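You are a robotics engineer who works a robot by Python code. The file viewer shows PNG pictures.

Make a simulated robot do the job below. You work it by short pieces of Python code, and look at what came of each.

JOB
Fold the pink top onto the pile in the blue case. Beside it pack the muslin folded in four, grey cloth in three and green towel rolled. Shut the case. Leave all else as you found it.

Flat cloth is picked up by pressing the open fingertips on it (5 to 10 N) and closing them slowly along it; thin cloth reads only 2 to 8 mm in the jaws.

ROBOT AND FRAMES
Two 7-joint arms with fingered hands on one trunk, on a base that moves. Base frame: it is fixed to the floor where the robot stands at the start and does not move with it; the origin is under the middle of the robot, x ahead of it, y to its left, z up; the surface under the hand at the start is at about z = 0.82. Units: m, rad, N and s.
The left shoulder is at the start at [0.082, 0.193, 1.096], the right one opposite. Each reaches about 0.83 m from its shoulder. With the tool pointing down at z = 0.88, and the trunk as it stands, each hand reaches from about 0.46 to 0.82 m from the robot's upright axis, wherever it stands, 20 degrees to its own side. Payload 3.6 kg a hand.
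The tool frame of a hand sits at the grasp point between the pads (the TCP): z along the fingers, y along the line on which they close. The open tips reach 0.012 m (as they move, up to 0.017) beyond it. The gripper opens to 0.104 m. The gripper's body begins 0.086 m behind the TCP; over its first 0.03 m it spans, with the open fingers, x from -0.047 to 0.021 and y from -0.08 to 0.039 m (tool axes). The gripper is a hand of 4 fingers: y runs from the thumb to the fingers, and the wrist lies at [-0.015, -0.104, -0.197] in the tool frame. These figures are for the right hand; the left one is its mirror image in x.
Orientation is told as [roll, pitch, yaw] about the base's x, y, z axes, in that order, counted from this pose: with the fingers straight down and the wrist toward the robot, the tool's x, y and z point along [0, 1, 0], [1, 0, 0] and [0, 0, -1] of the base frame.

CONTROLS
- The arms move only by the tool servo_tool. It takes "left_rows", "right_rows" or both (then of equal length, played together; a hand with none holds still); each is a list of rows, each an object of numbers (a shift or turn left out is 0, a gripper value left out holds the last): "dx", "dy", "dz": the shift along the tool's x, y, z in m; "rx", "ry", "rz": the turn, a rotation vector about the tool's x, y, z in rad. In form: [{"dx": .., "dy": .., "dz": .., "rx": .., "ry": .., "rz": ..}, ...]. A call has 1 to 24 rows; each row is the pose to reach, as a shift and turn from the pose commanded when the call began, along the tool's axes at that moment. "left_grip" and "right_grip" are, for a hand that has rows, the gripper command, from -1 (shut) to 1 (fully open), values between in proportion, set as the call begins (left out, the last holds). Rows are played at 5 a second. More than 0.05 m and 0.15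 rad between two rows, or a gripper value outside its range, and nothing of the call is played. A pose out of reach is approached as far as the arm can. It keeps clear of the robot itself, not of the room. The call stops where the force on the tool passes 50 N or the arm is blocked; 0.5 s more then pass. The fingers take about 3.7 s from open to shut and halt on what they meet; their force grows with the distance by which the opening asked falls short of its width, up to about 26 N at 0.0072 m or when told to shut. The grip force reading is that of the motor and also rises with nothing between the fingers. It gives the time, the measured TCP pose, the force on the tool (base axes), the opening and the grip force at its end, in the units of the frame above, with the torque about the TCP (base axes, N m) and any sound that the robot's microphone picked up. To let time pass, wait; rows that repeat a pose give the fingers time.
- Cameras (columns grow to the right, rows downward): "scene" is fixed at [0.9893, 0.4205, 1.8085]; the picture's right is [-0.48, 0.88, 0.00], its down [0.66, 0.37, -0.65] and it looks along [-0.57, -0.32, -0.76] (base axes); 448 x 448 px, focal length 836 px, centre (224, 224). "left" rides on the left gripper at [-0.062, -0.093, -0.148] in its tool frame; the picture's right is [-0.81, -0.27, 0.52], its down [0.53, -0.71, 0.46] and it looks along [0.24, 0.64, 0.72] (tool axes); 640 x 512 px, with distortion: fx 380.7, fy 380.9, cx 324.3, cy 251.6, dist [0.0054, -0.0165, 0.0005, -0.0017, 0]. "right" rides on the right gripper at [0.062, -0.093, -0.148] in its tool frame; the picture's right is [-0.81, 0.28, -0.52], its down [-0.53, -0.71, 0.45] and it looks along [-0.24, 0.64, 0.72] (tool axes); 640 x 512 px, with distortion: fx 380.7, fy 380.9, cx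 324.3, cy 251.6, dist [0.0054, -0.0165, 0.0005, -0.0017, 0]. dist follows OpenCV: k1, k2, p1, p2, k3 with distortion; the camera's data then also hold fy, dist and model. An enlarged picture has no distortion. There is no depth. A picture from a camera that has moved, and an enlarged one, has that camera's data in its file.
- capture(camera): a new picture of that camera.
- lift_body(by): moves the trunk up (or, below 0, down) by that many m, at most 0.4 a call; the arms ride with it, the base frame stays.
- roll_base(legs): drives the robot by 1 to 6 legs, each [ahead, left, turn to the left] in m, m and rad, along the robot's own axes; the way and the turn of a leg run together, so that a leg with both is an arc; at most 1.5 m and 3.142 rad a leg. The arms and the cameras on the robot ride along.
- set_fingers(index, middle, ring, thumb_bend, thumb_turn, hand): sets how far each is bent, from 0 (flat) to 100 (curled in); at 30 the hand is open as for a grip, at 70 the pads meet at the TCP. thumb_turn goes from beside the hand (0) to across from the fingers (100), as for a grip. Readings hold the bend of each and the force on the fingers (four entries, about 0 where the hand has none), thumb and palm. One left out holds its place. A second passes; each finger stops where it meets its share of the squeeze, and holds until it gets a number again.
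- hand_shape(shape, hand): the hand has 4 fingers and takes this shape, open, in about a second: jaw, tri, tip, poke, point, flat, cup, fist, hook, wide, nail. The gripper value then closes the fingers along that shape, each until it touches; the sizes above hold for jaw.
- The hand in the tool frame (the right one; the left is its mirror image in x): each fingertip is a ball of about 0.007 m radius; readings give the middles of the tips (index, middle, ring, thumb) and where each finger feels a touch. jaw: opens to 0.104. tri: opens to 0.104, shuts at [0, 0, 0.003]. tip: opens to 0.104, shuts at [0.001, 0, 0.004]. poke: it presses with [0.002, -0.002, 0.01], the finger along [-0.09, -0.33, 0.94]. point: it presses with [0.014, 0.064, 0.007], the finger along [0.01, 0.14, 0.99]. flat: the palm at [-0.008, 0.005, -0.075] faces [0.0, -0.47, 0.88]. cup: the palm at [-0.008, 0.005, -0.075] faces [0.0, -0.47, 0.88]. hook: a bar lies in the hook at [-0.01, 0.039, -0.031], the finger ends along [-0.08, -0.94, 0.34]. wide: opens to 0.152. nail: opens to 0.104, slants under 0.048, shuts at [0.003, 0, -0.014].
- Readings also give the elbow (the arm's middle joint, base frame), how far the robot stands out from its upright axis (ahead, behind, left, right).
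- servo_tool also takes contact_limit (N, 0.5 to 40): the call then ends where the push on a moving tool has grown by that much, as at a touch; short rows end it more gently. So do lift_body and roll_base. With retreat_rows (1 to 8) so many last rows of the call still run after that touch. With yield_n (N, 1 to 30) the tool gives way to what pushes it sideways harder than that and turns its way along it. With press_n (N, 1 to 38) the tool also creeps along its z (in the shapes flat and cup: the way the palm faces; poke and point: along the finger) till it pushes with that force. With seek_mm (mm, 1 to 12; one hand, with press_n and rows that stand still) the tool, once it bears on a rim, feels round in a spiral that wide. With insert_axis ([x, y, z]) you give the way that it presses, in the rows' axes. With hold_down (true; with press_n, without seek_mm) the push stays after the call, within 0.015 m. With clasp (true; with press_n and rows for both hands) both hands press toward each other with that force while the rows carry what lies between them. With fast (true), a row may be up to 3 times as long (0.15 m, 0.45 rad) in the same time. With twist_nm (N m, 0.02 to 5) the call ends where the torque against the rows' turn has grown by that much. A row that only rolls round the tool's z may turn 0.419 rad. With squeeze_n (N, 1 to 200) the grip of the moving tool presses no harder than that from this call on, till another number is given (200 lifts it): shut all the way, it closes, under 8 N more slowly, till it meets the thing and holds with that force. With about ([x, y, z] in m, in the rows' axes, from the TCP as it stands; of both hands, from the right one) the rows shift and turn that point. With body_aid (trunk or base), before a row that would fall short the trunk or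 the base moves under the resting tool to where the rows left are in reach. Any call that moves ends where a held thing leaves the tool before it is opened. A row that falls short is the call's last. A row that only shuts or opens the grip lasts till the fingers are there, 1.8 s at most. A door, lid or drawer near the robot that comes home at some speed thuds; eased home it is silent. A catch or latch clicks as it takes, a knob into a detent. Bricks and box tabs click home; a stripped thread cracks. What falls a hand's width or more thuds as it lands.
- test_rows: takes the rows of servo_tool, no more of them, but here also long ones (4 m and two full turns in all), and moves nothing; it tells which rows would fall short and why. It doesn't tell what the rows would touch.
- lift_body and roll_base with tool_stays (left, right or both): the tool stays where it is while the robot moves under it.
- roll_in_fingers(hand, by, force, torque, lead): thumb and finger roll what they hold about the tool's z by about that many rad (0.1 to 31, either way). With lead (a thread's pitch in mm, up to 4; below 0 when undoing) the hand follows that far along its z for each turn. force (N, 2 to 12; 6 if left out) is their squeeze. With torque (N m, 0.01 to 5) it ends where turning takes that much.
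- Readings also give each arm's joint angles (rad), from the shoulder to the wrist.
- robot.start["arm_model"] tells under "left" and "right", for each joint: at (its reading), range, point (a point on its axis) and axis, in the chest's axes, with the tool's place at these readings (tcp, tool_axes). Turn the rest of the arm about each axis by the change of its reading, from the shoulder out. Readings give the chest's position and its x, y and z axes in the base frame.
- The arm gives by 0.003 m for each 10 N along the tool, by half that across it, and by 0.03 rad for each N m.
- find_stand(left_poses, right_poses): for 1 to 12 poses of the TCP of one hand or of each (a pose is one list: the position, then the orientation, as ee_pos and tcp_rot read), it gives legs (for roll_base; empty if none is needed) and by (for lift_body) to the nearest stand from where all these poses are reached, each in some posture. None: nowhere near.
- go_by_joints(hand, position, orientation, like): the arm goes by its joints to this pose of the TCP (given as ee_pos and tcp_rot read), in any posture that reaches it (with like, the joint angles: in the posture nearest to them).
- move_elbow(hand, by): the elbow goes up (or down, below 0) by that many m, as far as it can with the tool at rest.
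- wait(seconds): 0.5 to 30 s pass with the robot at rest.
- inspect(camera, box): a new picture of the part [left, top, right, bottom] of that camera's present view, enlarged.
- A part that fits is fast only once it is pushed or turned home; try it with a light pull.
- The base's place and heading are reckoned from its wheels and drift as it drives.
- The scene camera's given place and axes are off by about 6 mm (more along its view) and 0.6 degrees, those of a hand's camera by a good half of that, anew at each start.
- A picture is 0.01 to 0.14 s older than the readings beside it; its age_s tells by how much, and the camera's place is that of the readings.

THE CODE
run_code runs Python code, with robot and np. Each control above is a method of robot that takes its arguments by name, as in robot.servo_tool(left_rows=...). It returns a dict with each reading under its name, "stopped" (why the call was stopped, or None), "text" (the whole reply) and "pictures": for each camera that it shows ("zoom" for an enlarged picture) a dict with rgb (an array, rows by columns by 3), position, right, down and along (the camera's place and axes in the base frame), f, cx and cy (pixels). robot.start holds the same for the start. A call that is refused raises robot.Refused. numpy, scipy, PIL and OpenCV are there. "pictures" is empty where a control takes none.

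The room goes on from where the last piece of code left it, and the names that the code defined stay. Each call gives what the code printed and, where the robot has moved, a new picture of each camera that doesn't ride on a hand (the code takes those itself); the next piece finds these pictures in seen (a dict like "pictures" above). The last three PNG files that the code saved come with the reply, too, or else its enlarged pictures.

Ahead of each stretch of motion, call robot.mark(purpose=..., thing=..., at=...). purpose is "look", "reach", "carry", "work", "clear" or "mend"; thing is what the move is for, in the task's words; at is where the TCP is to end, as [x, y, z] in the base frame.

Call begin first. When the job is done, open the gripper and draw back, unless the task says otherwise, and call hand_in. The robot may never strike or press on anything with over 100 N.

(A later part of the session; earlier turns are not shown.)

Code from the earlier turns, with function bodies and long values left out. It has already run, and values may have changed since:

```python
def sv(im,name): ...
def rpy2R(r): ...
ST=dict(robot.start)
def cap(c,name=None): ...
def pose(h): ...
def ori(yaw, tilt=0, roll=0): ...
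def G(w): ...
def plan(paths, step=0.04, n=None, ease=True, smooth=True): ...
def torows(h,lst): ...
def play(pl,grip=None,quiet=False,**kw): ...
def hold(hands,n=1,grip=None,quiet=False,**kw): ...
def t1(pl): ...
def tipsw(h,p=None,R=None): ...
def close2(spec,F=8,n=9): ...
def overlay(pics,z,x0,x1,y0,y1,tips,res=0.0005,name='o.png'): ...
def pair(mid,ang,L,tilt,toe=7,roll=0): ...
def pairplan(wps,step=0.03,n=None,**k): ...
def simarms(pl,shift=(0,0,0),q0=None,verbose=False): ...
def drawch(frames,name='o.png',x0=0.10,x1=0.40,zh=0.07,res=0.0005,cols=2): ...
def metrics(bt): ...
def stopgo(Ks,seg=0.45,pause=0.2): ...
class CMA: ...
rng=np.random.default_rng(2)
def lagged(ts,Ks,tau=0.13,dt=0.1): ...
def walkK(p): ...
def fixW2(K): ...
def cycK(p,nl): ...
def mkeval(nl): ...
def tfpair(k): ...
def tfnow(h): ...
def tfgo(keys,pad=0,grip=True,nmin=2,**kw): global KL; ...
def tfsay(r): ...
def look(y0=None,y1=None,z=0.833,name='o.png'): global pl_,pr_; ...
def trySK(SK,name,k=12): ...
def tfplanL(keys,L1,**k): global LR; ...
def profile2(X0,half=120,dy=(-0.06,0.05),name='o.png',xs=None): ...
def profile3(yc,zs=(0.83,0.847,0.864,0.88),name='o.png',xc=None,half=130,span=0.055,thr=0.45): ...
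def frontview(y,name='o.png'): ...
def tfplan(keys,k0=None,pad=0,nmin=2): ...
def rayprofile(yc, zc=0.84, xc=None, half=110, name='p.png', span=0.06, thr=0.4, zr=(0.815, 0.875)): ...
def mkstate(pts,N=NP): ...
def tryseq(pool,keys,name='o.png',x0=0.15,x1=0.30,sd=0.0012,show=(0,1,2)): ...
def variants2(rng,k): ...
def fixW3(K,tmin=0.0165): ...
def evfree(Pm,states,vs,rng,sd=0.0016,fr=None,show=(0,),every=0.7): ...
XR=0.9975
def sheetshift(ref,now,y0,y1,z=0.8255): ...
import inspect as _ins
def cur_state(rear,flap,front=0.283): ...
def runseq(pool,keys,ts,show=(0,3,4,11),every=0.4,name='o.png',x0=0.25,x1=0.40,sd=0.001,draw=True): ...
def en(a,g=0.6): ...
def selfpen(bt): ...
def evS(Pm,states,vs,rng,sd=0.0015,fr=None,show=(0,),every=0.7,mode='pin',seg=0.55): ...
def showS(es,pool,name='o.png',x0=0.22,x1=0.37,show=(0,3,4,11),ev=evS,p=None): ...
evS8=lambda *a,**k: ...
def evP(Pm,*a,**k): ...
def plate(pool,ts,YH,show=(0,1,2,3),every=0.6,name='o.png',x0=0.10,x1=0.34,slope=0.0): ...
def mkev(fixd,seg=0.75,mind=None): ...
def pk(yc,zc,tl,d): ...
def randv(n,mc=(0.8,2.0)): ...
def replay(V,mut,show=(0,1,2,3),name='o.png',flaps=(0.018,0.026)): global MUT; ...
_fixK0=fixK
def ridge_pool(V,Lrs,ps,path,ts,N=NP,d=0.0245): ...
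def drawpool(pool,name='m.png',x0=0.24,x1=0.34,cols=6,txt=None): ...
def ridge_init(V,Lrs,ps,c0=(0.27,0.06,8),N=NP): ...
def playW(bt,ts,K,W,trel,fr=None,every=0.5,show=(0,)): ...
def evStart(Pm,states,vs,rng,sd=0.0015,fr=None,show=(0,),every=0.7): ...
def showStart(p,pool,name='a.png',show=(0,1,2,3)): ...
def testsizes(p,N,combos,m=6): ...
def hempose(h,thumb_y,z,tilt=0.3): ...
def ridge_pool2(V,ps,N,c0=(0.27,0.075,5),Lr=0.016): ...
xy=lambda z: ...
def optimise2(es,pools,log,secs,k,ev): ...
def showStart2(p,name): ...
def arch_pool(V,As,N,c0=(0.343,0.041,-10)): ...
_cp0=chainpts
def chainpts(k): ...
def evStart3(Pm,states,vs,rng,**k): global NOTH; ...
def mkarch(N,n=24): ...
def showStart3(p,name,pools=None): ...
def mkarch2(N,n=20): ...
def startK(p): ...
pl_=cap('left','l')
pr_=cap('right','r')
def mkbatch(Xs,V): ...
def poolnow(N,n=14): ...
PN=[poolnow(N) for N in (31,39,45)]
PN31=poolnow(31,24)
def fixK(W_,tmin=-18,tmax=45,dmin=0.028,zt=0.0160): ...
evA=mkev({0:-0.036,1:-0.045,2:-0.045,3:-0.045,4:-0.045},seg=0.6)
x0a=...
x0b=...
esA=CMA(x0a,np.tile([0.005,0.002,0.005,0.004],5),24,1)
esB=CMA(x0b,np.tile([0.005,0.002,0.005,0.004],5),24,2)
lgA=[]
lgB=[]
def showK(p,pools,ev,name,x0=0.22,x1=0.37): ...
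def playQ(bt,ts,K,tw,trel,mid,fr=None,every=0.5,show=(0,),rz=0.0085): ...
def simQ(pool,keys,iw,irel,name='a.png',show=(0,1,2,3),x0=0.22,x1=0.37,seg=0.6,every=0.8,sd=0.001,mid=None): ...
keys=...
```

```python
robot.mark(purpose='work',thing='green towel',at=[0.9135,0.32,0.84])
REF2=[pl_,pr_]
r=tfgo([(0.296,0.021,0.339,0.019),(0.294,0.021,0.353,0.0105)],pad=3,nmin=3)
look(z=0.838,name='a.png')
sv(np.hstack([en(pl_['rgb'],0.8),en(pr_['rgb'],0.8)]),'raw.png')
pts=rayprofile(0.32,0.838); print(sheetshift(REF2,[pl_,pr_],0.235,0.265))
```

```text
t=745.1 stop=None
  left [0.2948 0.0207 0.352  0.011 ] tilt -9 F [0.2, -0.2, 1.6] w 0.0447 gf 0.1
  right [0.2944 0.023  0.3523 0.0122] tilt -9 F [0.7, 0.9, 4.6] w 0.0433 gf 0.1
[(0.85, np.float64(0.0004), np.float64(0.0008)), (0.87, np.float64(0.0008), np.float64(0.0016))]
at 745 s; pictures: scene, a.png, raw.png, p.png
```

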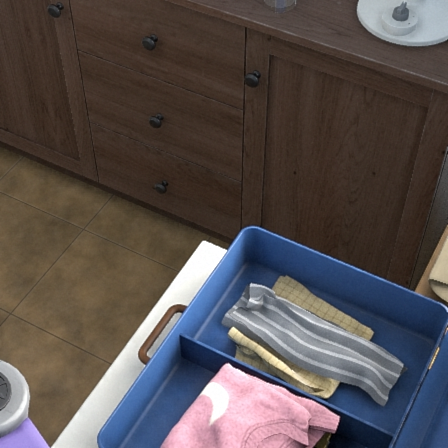

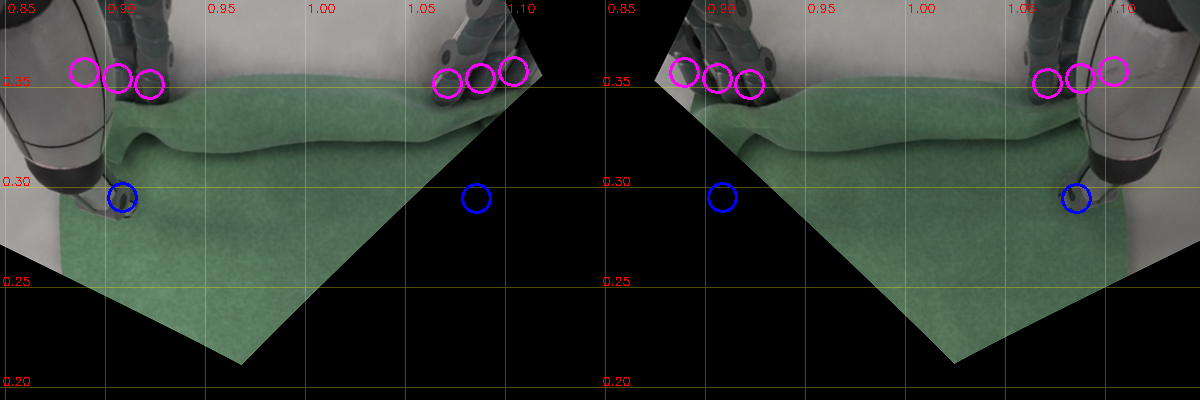

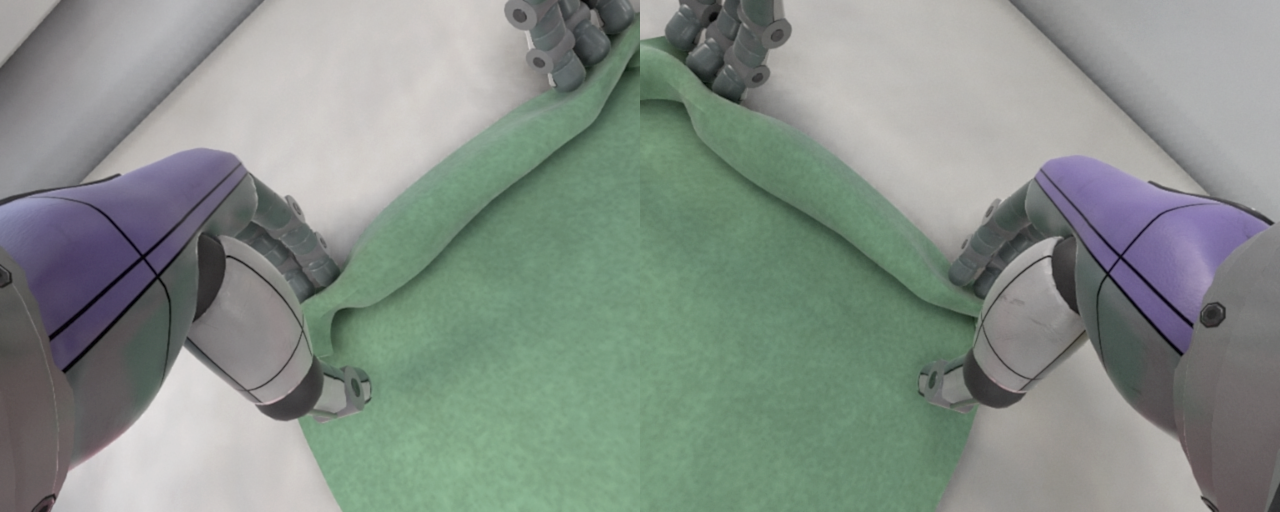

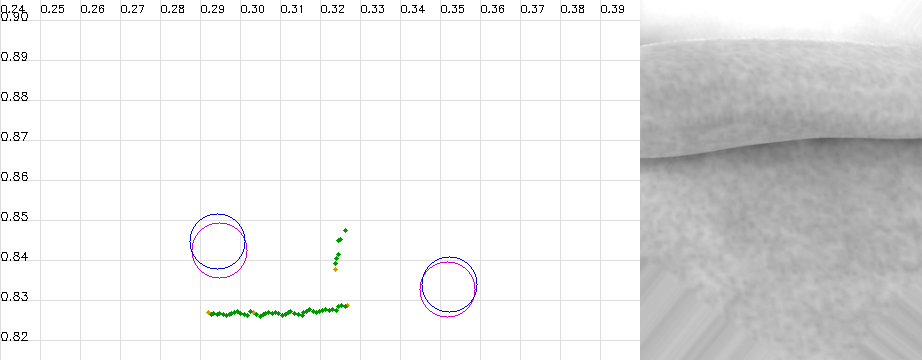

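```python
REF2=[pl_,pr_]
r=tfgo([(0.292,0.025,0.349,0.0165),(0.267,0.026,0.324,0.0175)],grip=False,pad=1,nmin=2)
look(z=0.836,name='a.png')
sv(np.hstack([en(pl_['rgb'],0.8),en(pr_['rgb'],0.8)]),'raw.png')
pts=rayprofile(0.315,0.836); print(sheetshift(REF2,[pl_,pr_],0.235,0.265))
```

```text
t=746.9 stop=None
  left [0.2665 0.0249 0.3243 0.0164] tilt -8 F [0.4, 0.1, 0.0] w 0.0453 gf 0.1
  right [0.2648 0.0243 0.3246 0.0158] tilt -8 F [0.1, 0.5, 1.1] w 0.0462 gf 0.0
[(0.63, np.float64(0.0), np.float64(-0.0096)), (0.68, np.float64(-0.0008), np.float64(-0.008))]
at 747 s; pictures: scene, a.png, raw.png, p.png
```

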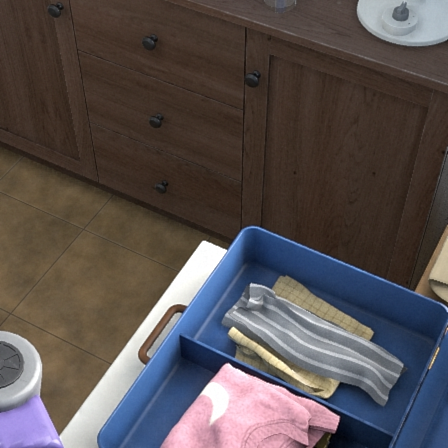

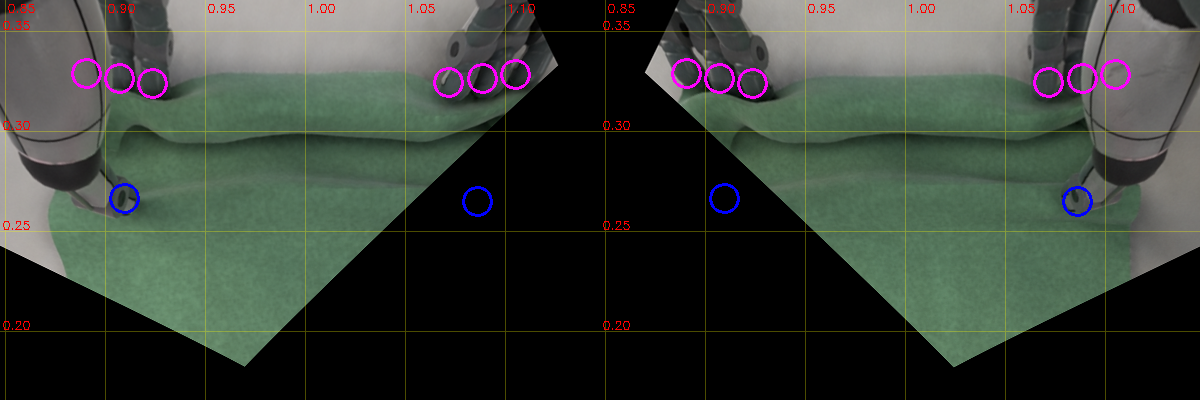

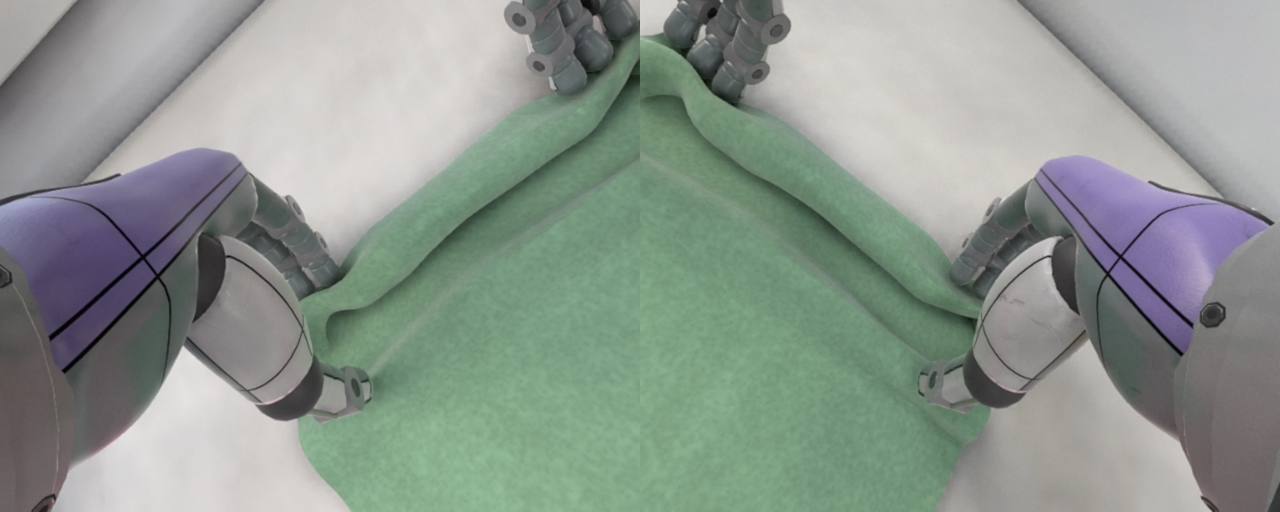

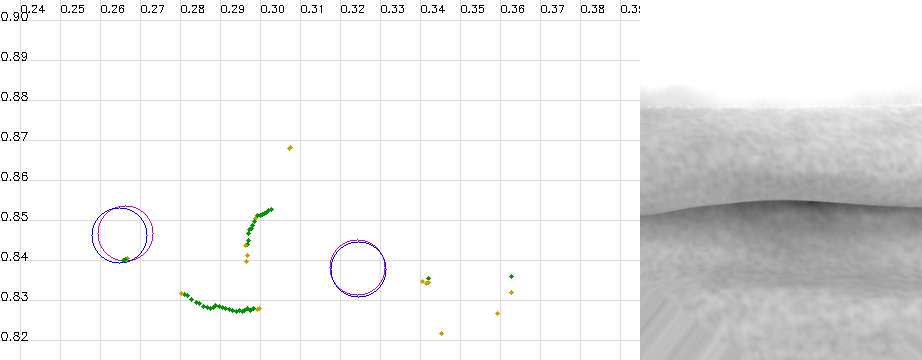

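```python
r=tfgo([(0.272,0.032,0.330,0.024),(0.280,0.036,0.338,0.030)],grip=False,pad=5,nmin=2)
look(z=0.836,name='a.png')
sv(np.hstack([en(pl_['rgb'],0.8),en(pr_['rgb'],0.8)]),'raw.png')
pts=rayprofile(0.315,0.836)
```

```text
t=748.8 stop=None
  left [0.2804 0.036  0.3385 0.0301] tilt -5 F [-0.1, 0.0, 0.1] w 0.0453 gf 0.2
  right [0.2792 0.0363 0.3393 0.0306] tilt -5 F [0.5, 0.8, 0.4] w 0.0462 gf 0.0
at 749 s; pictures: scene, a.png, raw.png, p.png
```

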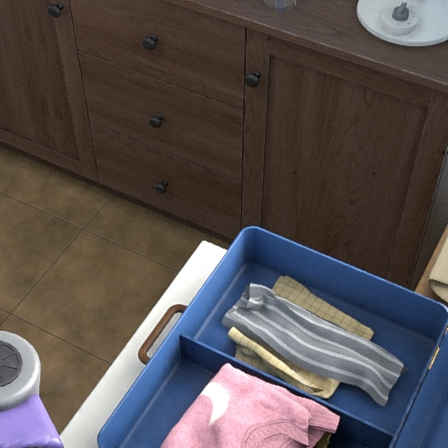

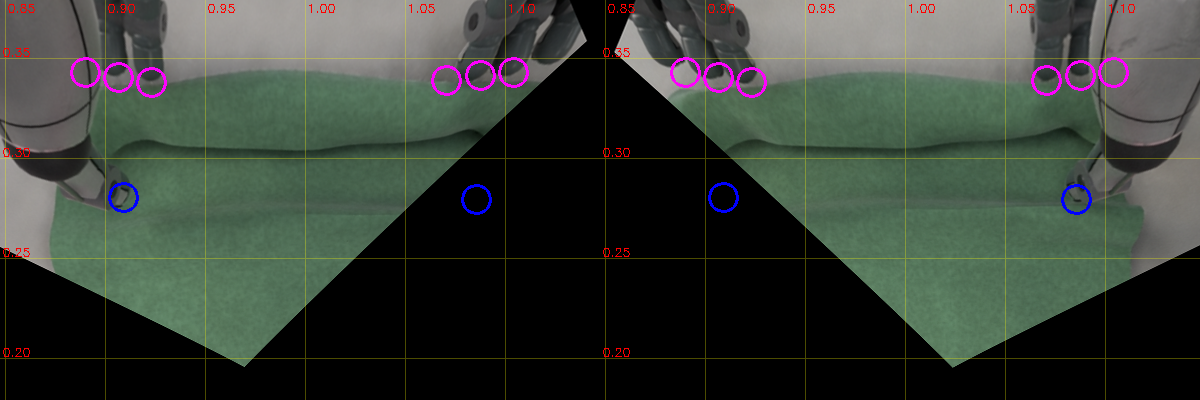

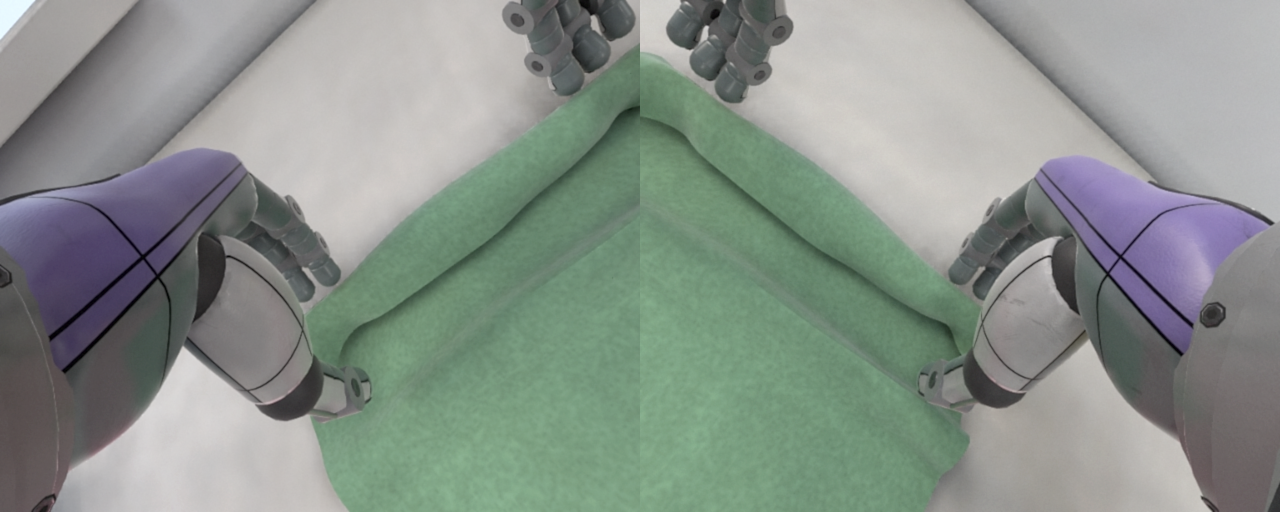

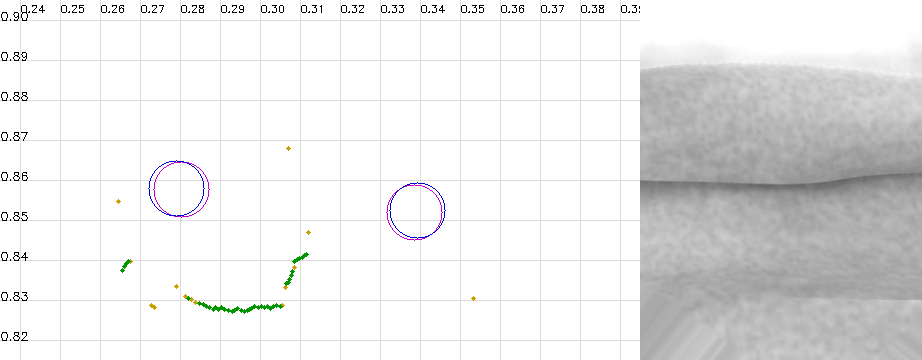

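```python
robot.mark(purpose='reach',thing='green towel',at=[0.9145,0.155,0.87])
pl=pairplan([([XR,0.295,0.885],0,0.167,-3,8),([XR,0.23,0.89],0,0.166,0,8),([XR,0.165,0.872],0,0.166,0,8)],step=0.025); print(t1(pl))
r=play(pl,grip={'left':G(0.024),'right':G(0.024)},quiet=True); tfsay(r)
pl_=cap('left','l'); pr_=cap('right','r')
overlay([pl_,pr_],0.826,0.85,1.15,0.09,0.37,[tipsw('left'),tipsw('right')],res=0.0005)
pts=rayprofile(0.30,zc=0.835,half=70,span=0.04,name='p.png')
```

```text
['every row is in reach']
t=750.8 stop=None
  left [0.1451 0.0472 0.1832 0.0466] tilt 0 F [-0.1, 0.5, 0.1] w 0.0240 gf 0.2
  right [0.145  0.0468 0.1833 0.0455] tilt -0 F [0.0, 0.7, 0.6] w 0.0240 gf 0.1
at 751 s; pictures: scene, r.png, o.png, p.png
```

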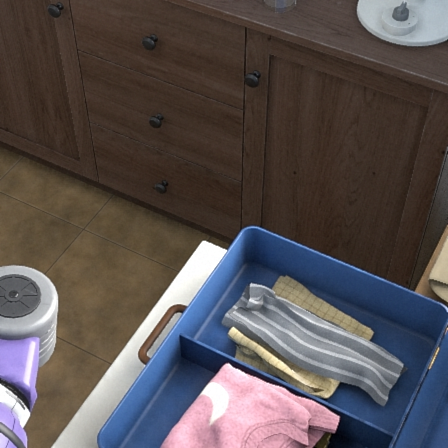

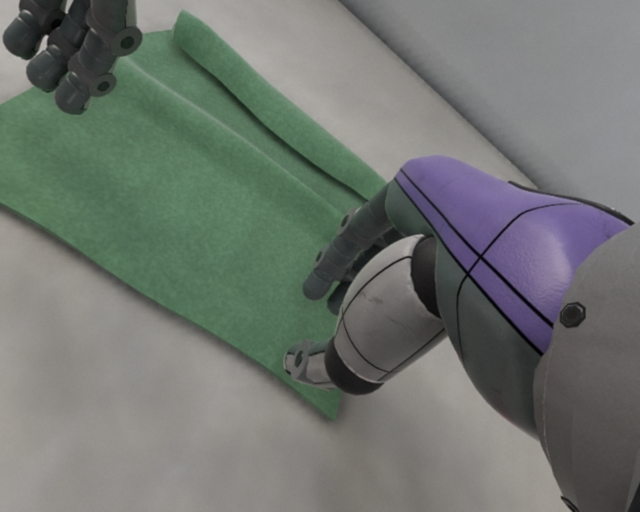

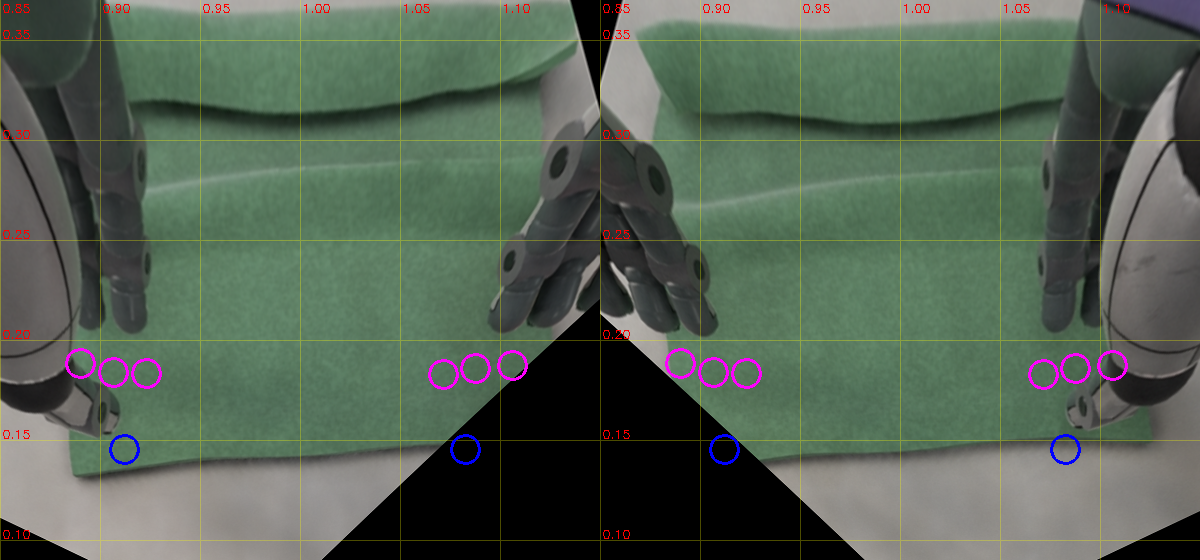

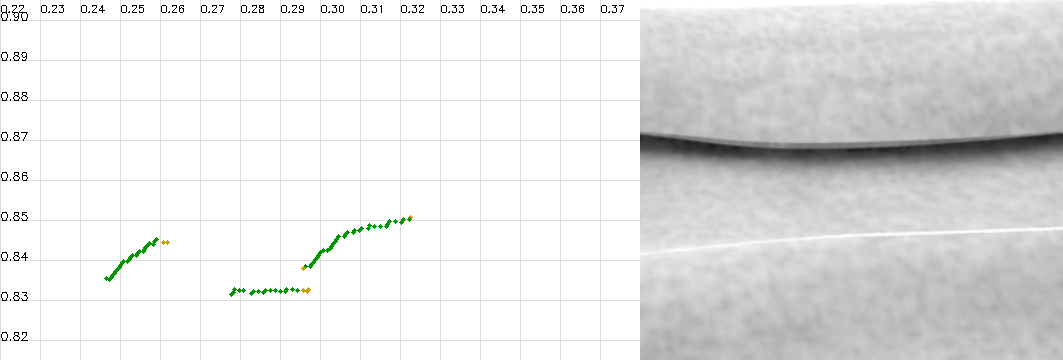

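```python
A=pair([XR,0.165,0.8375],0,0.166,0,8); A=[(A[0][0]+[0,-0.006,0],A[0][1]),(A[1][0]+[0,0.007,0],A[1][1])]
pl={h:[(a[0]+[0,0,0.016],a[1]),a,(a[0]-[0,0,0.003],a[1])] for h,a in zip(('left','right'),A)}; print(t1(pl))
chk=pairplan([([XR,0.23,0.897],0,0.167,3,8),([XR,0.295,0.955],0,0.167,8,8),([XR,0.36,0.945],0,0.167,14,8),([XR,0.41,0.90],0,0.167,20,8),([XR,0.45,0.852],0,0.167,26,8)],step=0.03); print(t1(chk)); simarms(chk)
r=play(pl,quiet=True)
r=hold(['left','right'],n=4,press_n=8,quiet=True); tfsay(r)
robot.mark(purpose='work',thing='green towel',at=[0.9145,0.44,0.852])
r=close2({'left':0.0,'right':0.0},F=8,n=6)
a0,RL0=pose('left'); b0,RR0=pose('right'); m0=(a0+b0)/2; L0=np.linalg.norm(b0-a0); print(m0,L0)
pl=pairplan([(m0+[0,0.03,0.035],2,L0+0.001,2,8)],step=0.022); print(t1(pl))
r=play(pl)
pl_=cap('left','l'); pr_=cap('right','r'); sv(np.hstack([en(pl_['rgb'],0.8),en(pr_['rgb'],0.8)]),'raw.png')
```

```text
['every row is in reach']
['every row is in reach']
   left err 0.000 clear[case,tub,table] [0.094 0.477 0.117] elbow end [0.76 0.01 1.03]
   right err 0.000 clear[case,tub,table] [0.419 0.112 0.117] elbow end [1.21 0.   1.02]
t=753.1 stop=None
  left [0.1404 0.0092 0.1785 0.0086] tilt 0 F [-0.4, 0.5, 7.2] w 0.0246 gf 0.1
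  right [0.1529 0.0092 0.1899 0.0087] tilt 0 F [0.8, -0.2, 7.8] w 0.0227 gf 0.1
t=756.1 stop=None
 left pos=[0.9156 0.1592 0.8349] rot=[-0.3 -0.1 81.6] F=[1.5, -0.1, 8.0] w=0.0000 gf=26.0 ff=[0.1, 0.0, 0.1, 0.0, 0.0, 0.1]
 right pos=[1.0799 0.1722 0.8336] rot=[ 0.2 -0.4 98.2] F=[-1.2, 0.1, 7.5] w=0.0000 gf=26.1 ff=[0.1, 0.0, 0.1, 0.0, 0.0, 0.1]
[0.9978 0.1657 0.8342] 0.16481862758802487
['every row is in reach']
t=757.9 stop=None
 left pos=[0.9138 0.1935 0.865 ] rot=[ 0.5 -1.9 84.1] F=[-0.2, -0.2, -0.1] w=0.0000 gf=26.1 ff=[0.1, 0.0, 0.0, 0.0, 0.1, 0.1]
 right pos=[1.0811 0.1986 0.8648] rot=[-0.5 -1.7 99.9] F=[0.6, 0.7, 0.4] w=0.0000 gf=3.1 ff=[0.0, 0.0, 0.0, 0.0, 0.1, 0.1]
  !! left off by 0.004
  !! right off by 0.004
at 758 s; pictures: scene, l.png, r.png, raw.png
```

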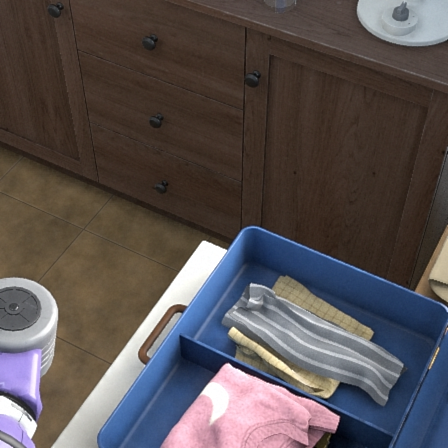

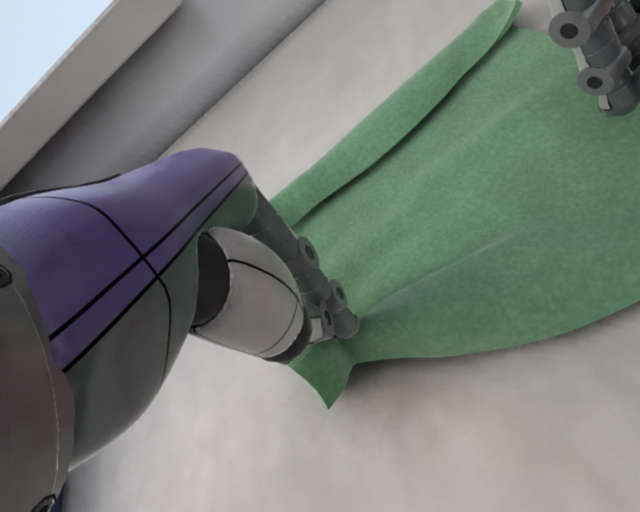

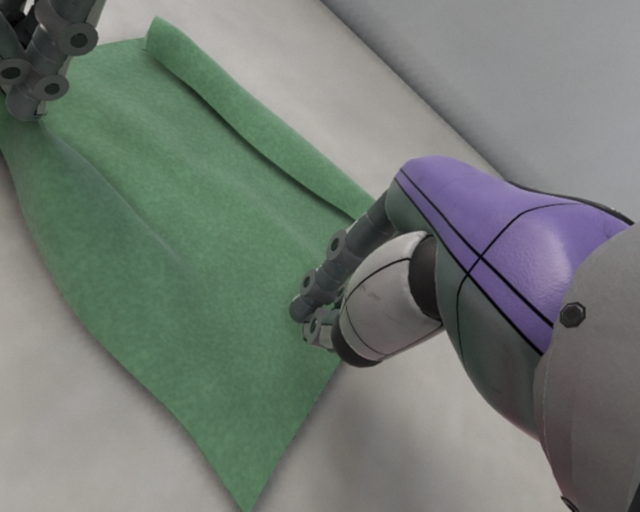

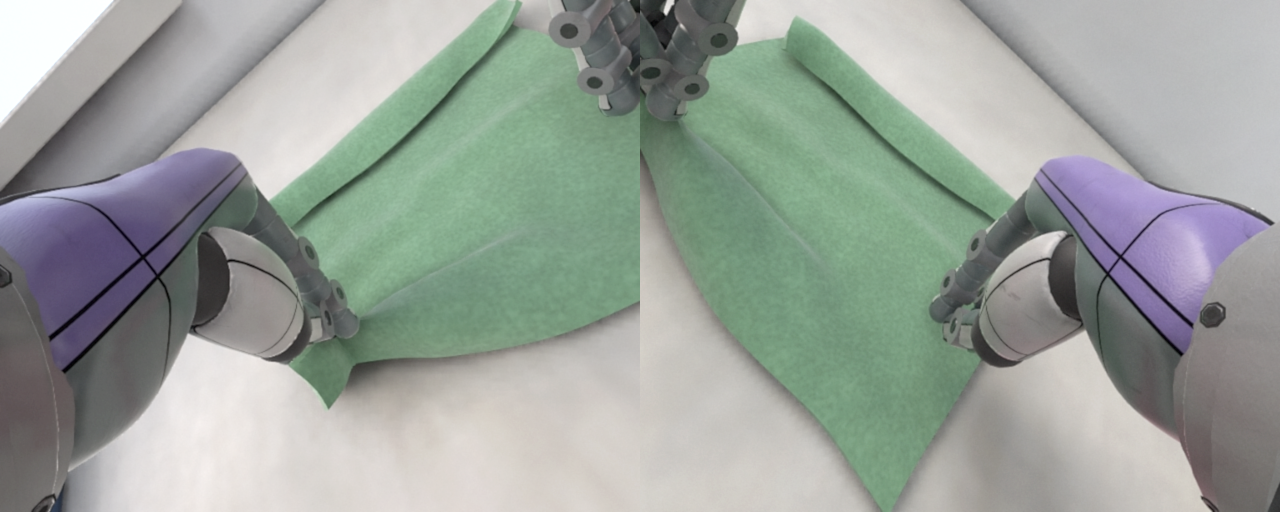

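```python
import time, linecache
KL=tuple(tfnow('right'))
pl_=cap('left','l'); pr_=cap('right','r')
from PIL import Image
Image.fromarray(np.hstack([en(pl_['rgb'],0.8) if False else pl_['rgb'],pr_['rgb']])).save('a.png')
overlay([pl_,pr_],0.826,XR-0.16,XR+0.16,0.11,0.36,[tipsw('left'),tipsw('right')],res=0.0005,name='o.png')
ps=cap('scene','s'); 
print(tipsw('left'),tipsw('right'))
print({k:v for k,v in ST.items() if 'force' in k or 'width' in k})
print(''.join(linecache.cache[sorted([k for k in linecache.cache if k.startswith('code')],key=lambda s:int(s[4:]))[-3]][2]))
```

```text
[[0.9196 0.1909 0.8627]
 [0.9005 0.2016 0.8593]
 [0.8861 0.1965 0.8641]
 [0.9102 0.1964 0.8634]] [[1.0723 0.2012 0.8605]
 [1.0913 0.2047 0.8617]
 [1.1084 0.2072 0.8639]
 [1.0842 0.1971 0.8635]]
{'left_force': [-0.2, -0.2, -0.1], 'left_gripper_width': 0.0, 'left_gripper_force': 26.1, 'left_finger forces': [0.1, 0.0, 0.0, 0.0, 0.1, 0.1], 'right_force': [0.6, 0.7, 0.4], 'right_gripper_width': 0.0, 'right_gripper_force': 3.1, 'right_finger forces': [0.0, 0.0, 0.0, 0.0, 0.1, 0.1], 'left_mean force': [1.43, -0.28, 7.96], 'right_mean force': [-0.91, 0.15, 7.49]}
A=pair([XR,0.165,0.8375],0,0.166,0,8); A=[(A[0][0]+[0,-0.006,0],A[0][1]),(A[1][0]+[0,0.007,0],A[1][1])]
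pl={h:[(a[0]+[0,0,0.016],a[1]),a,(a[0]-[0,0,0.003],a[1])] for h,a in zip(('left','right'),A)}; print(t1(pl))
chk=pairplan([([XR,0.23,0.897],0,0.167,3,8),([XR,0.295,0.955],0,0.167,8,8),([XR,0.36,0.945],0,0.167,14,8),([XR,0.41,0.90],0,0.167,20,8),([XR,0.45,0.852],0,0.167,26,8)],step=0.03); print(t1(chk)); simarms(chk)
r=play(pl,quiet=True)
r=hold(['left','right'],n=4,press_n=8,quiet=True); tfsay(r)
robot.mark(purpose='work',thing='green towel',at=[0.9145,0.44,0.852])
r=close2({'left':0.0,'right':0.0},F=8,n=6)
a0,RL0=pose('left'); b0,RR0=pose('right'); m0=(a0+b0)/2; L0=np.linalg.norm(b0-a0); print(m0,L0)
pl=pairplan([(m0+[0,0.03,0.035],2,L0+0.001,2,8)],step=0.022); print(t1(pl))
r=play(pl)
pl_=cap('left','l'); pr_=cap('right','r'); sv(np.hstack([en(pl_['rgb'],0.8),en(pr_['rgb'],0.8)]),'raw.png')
at 758 s; pictures: a.png, o.png, s.png
```

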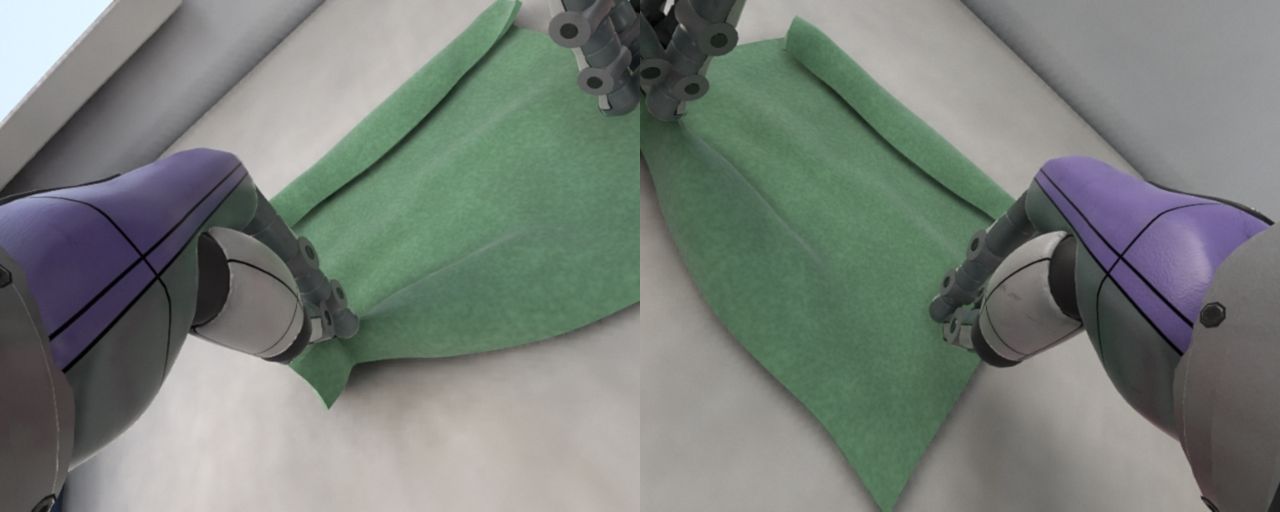

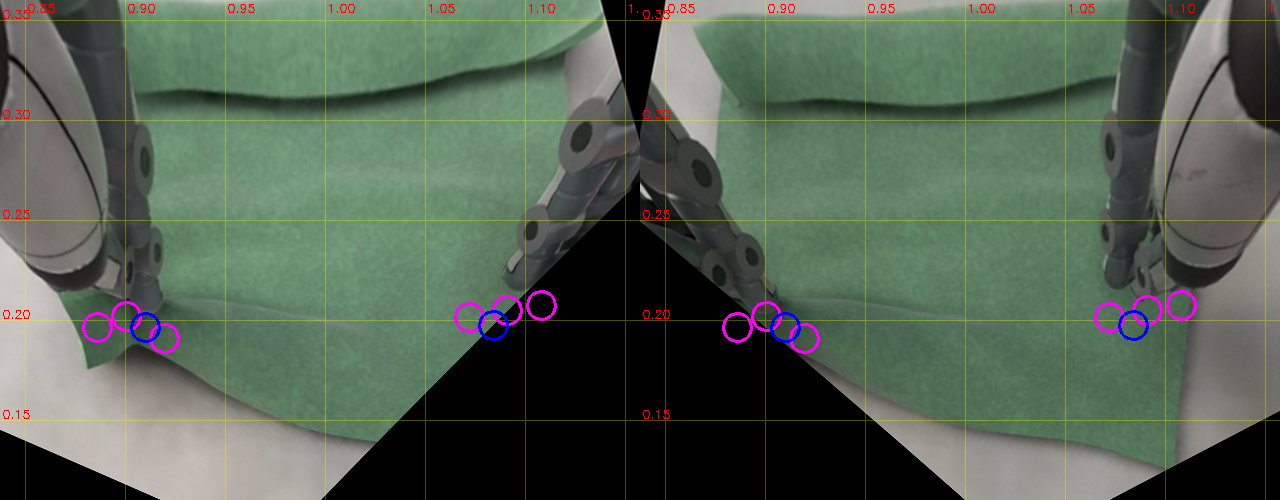

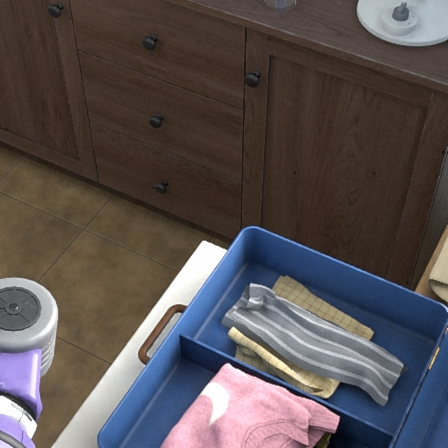

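```python
robot.mark(purpose='mend',thing='green towel',at=[1.076,0.160,0.83])
A=pair([XR,0.160,0.8375],0,0.157,0,8); a=(np.array([1.076,0.160,0.8375]),A[1][1])
p0,R0=pose('right')
pl={'right':[((p0*0.6+a[0]*0.4)*[1,1,0]+[0,0,0.862],R0),((p0*0.15+a[0]*0.85)*[1,1,0]+[0,0,0.856],a[1]),(a[0]+[0,0,0.011],a[1]),(a[0]+[0,0,0.005],a[1]),a,(a[0]-[0,0,0.003],a[1])]}
print(t1(pl))
r=play(pl,grip={'right':G(0.029)})
pr_=cap('right','r')
overlay([pr_],0.826,XR-0.05,XR+0.16,0.10,0.26,[tipsw('right')],res=0.0003,name='o.png')
print(tipsw('right'))
```

```text
['every row is in reach']
Traceback (most recent call last):
  File "code429", line 6, in <module>
    r=play(pl,grip={'right':G(0.029)})
  File "code16", line 8, in play
    r=upd(robot.servo_tool(**a,**kw))
          ~~~~~~~~~~~~~~~~^^^^^^^^^^
Refused: row 1 steps farther than a row can; nothing moved
at 758 s; pictures: scene
```

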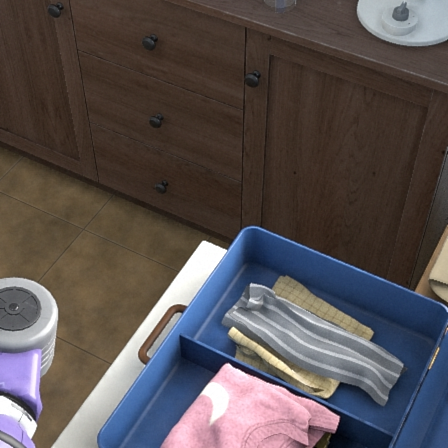

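```python
print(p0,R0); print(pl['right'][0],pl['right'][1]); print(torows('right',pl['right']))
```

```text
[1.0811 0.1986 0.8648] [[-0.985  -0.1723  0.0037]
 [-0.1721  0.9846  0.0311]
 [-0.009   0.03   -0.9995]]
(array([1.0791, 0.1832, 0.862 ]), array([[-0.985 , -0.1723,  0.0037],
       [-0.1721,  0.9846,  0.0311],
       [-0.009 ,  0.03  , -0.9995]])) (array([1.0768, 0.1658, 0.856 ]), array([[-0.9903, -0.1392,  0.    ],
       [-0.1392,  0.9903,  0.    ],
       [ 0.    ,  0.    , -1.    ]]))
[{'dx': 0.01392, 'dy': 0.00712, 'dz': 0.0024, 'rx': 0.02983, 'ry': -0.01957, 'rz': 1.74371}, {'dx': 0.0297, 'dy': 0.01509, 'dz': 0.00795, 'rx': 0.04441, 'ry': 0.01251, 'rz': 1.77752}, {'dx': 0.03516, 'dy': 0.01766, 'dz': 0.01529, 'rx': 0.04441, 'ry': 0.01251, 'rz': 1.77752}, {'dx': 0.03538, 'dy': 0.01756, 'dz': 0.02129, 'rx': 0.04441, 'ry': 0.01251, 'rz': 1.77752}, {'dx': 0.03556, 'dy': 0.01748, 'dz': 0.02628, 'rx': 0.04441, 'ry': 0.01251, 'rz': 1.77752}, {'dx': 0.03567, 'dy': 0.01743, 'dz': 0.02928, 'rx': 0.04441, 'ry': 0.01251, 'rz': 1.77752}]
at 758 s; pictures: none, as the robot has not moved
```

```python
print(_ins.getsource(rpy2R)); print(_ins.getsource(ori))
import re
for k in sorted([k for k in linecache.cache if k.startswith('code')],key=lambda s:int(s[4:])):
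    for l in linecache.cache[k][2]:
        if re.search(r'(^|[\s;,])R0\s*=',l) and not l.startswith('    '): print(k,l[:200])
# names that helper functions rely on
import types
used=set()
for n_,f_ in list(globals().items()):
    if isinstance(f_,types.FunctionType) and f_.__code__.co_filename.startswith('code'):
        def names(c):
            s=set(c.co_names)
            for x in c.co_consts:
                if isinstance(x,types.CodeType): s|=names(x)
            return s
        used|={x for x in names(f_.__code__) if x in globals() and not isinstance(globals()[x],(types.FunctionType,types.ModuleType,type))}
print(sorted(used))
```

```text
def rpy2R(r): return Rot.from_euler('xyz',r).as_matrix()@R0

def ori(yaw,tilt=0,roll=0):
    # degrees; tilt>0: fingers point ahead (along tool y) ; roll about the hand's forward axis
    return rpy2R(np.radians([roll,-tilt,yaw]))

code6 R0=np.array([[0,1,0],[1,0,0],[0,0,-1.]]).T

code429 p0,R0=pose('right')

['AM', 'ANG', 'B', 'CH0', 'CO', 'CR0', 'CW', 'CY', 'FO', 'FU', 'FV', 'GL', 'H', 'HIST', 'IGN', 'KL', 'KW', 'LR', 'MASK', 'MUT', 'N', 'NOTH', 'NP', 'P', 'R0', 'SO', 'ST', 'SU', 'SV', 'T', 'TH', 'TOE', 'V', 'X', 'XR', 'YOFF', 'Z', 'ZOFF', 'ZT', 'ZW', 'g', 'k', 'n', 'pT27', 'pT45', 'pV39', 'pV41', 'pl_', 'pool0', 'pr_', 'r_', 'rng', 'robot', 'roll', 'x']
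at 758 s; pictures: none, as the robot has not moved
```

```python
R0=np.array([[0,1,0],[1,0,0],[0,0,-1.]]).T
A=pair([XR,0.160,0.8375],0,0.157,0,8); a=(np.array([1.076,0.160,0.8375]),A[1][1])
p_0,R_0=pose('right'); print(R_0,a[1])
pl={'right':[((p_0*0.6+a[0]*0.4)*[1,1,0]+[0,0,0.862],R_0),((p_0*0.15+a[0]*0.85)*[1,1,0]+[0,0,0.856],a[1]),(a[0]+[0,0,0.011],a[1]),(a[0]+[0,0,0.005],a[1]),a,(a[0]-[0,0,0.003],a[1])]}
rows=torows('right',pl['right']); print(rows)
assert abs(rows[-1]['rz'])<0.1 and t1(pl)==['every row is in reach']
r=play(pl,grip={'right':G(0.029)})
pr_=cap('right','r')
overlay([pr_],0.826,XR-0.05,XR+0.16,0.10,0.26,[tipsw('right')],res=0.0003,name='o.png')
print(tipsw('right'))
```

```text
[[-0.985  -0.1723  0.0037]
 [-0.1721  0.9846  0.0311]
 [-0.009   0.03   -0.9995]] [[-0.9903 -0.1392  0.    ]
 [-0.1392  0.9903  0.    ]
 [ 0.      0.     -1.    ]]
[{'dx': 0.00469, 'dy': -0.01493, 'dz': 0.00231, 'rx': 0.0, 'ry': 0.0, 'rz': 0.0}, {'dx': 0.00999, 'dy': -0.03182, 'dz': 0.00776, 'rx': 0.03015, 'ry': 0.00849, 'rz': 0.03344}, {'dx': 0.01181, 'dy': -0.03762, 'dz': 0.01507, 'rx': 0.03015, 'ry': 0.00849, 'rz': 0.03344}, {'dx': 0.01187, 'dy': -0.0378, 'dz': 0.02107, 'rx': 0.03015, 'ry': 0.00849, 'rz': 0.03344}, {'dx': 0.01191, 'dy': -0.03795, 'dz': 0.02607, 'rx': 0.03015, 'ry': 0.00849, 'rz': 0.03344}, {'dx': 0.01194, 'dy': -0.03804, 'dz': 0.02907, 'rx': 0.03015, 'ry': 0.00849, 'rz': 0.03344}]
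t=759.5 stop=None
 right pos=[1.0756 0.1598 0.835 ] rot=[ 0.2 -0.1 98.2] F=[0.4, 0.8, 2.8] w=0.0284 gf=0.0 ff=[0.0, 0.0, 0.1, 0.1, 0.0, 0.0]
[[1.0666 0.1792 0.8315]
 [1.0832 0.1822 0.8314]
 [1.101  0.1855 0.835 ]
 [1.0782 0.1368 0.8322]]
at 759 s; pictures: scene, r.png, o.png
```

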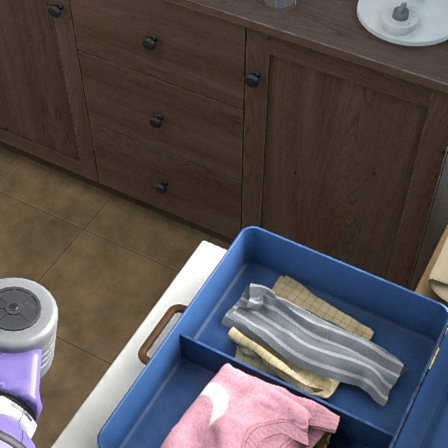

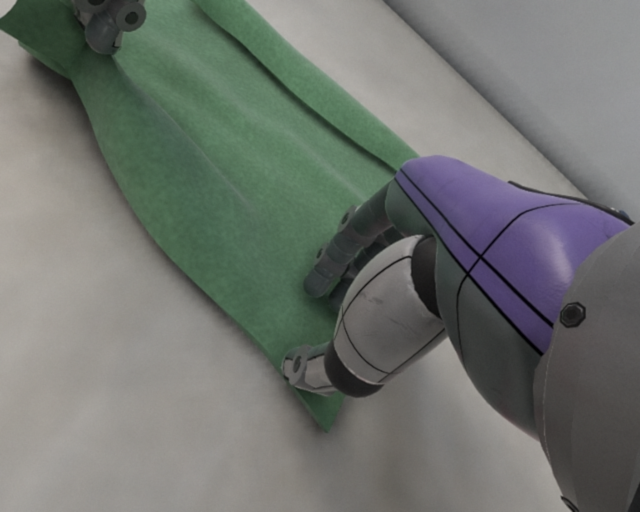

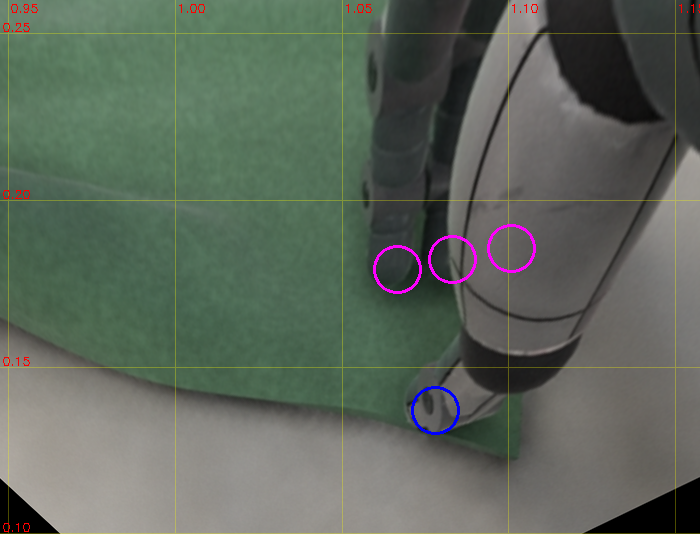

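```python
r=hold(['right'],n=4,press_n=8,quiet=True)
r=close2({'right':0.0},F=8,n=9)
print(tipsw('right'))
pr_=cap('right','r'); sv(en(pr_['rgb'],0.8),'raw.png')
```

```text
t=763.7 stop=None
 right pos=[1.0755 0.1604 0.8334] rot=[ 0.1 -0.3 98.1] F=[2.5, 0.4, 8.7] w=0.0031 gf=26.1 ff=[0.0, 0.0, 0.0, 0.0, 0.0, 0.0]
[[1.0651 0.169  0.8295]
 [1.0861 0.1647 0.8322]
 [1.1024 0.1674 0.8323]
 [1.0709 0.1554 0.8324]]
at 764 s; pictures: scene, r.png, raw.png
```

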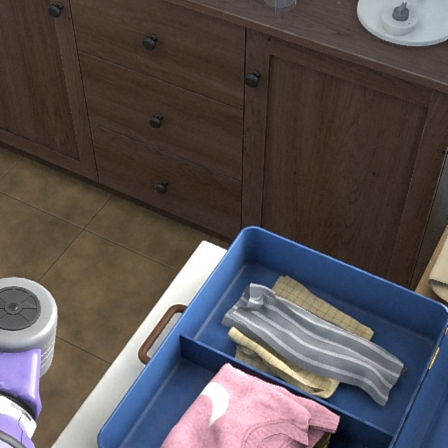

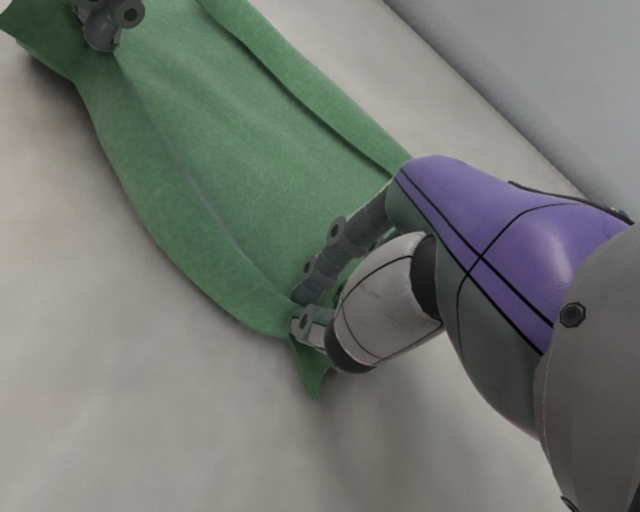

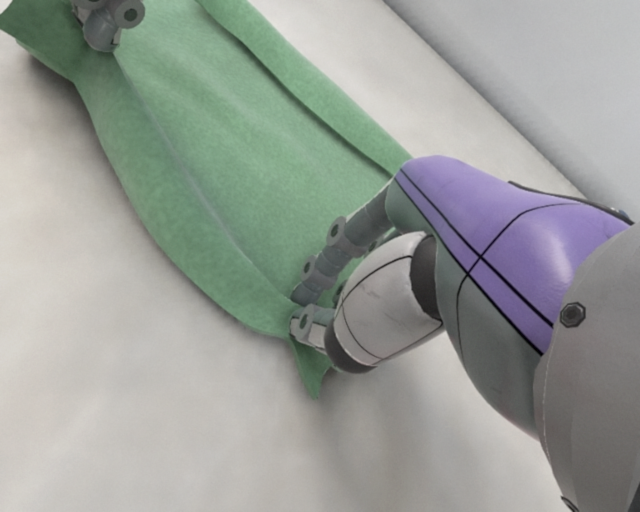

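```python
robot.mark(purpose='work',thing='green towel',at=[0.9145,0.44,0.852])
XR=0.9955; LL=LR=0.163
A1=pair([XR,0.197,0.867],0,0.163,2,8); A2=pair([XR,0.235,0.902],0,0.163,3,8)
pl=plan({'left':[A1[0],A2[0]],'right':[A1[1],A2[1]]},step=0.022); print(t1(pl))
r=play(pl)
pl_=cap('left','l'); pr_=cap('right','r'); sv(np.hstack([en(pl_['rgb'],0.8),en(pr_['rgb'],0.8)]),'raw.png')
overlay([pl_,pr_],0.833,XR-0.16,XR+0.16,0.15,0.40,[tipsw('left'),tipsw('right')],res=0.0005,name='o.png')
```

```text
['every row is in reach']
t=765.4 stop=None
 left pos=[0.9138 0.2357 0.9022] rot=[ 0.2 -2.7 82. ] F=[-0.3, -0.2, -0.1] w=0.0000 gf=26.3 ff=[0.1, 0.0, 0.1, 0.0, 0.1, 0.0]
 right pos=[1.0769 0.2351 0.8978] rot=[-0.7 -2.8 98.2] F=[0.4, 0.7, 0.4] w=0.0018 gf=26.5 ff=[0.1, 0.0, 0.0, 0.1, 0.0, 0.0]
  !! right off by 0.004
at 765 s; pictures: scene, r.png, raw.png, o.png
```

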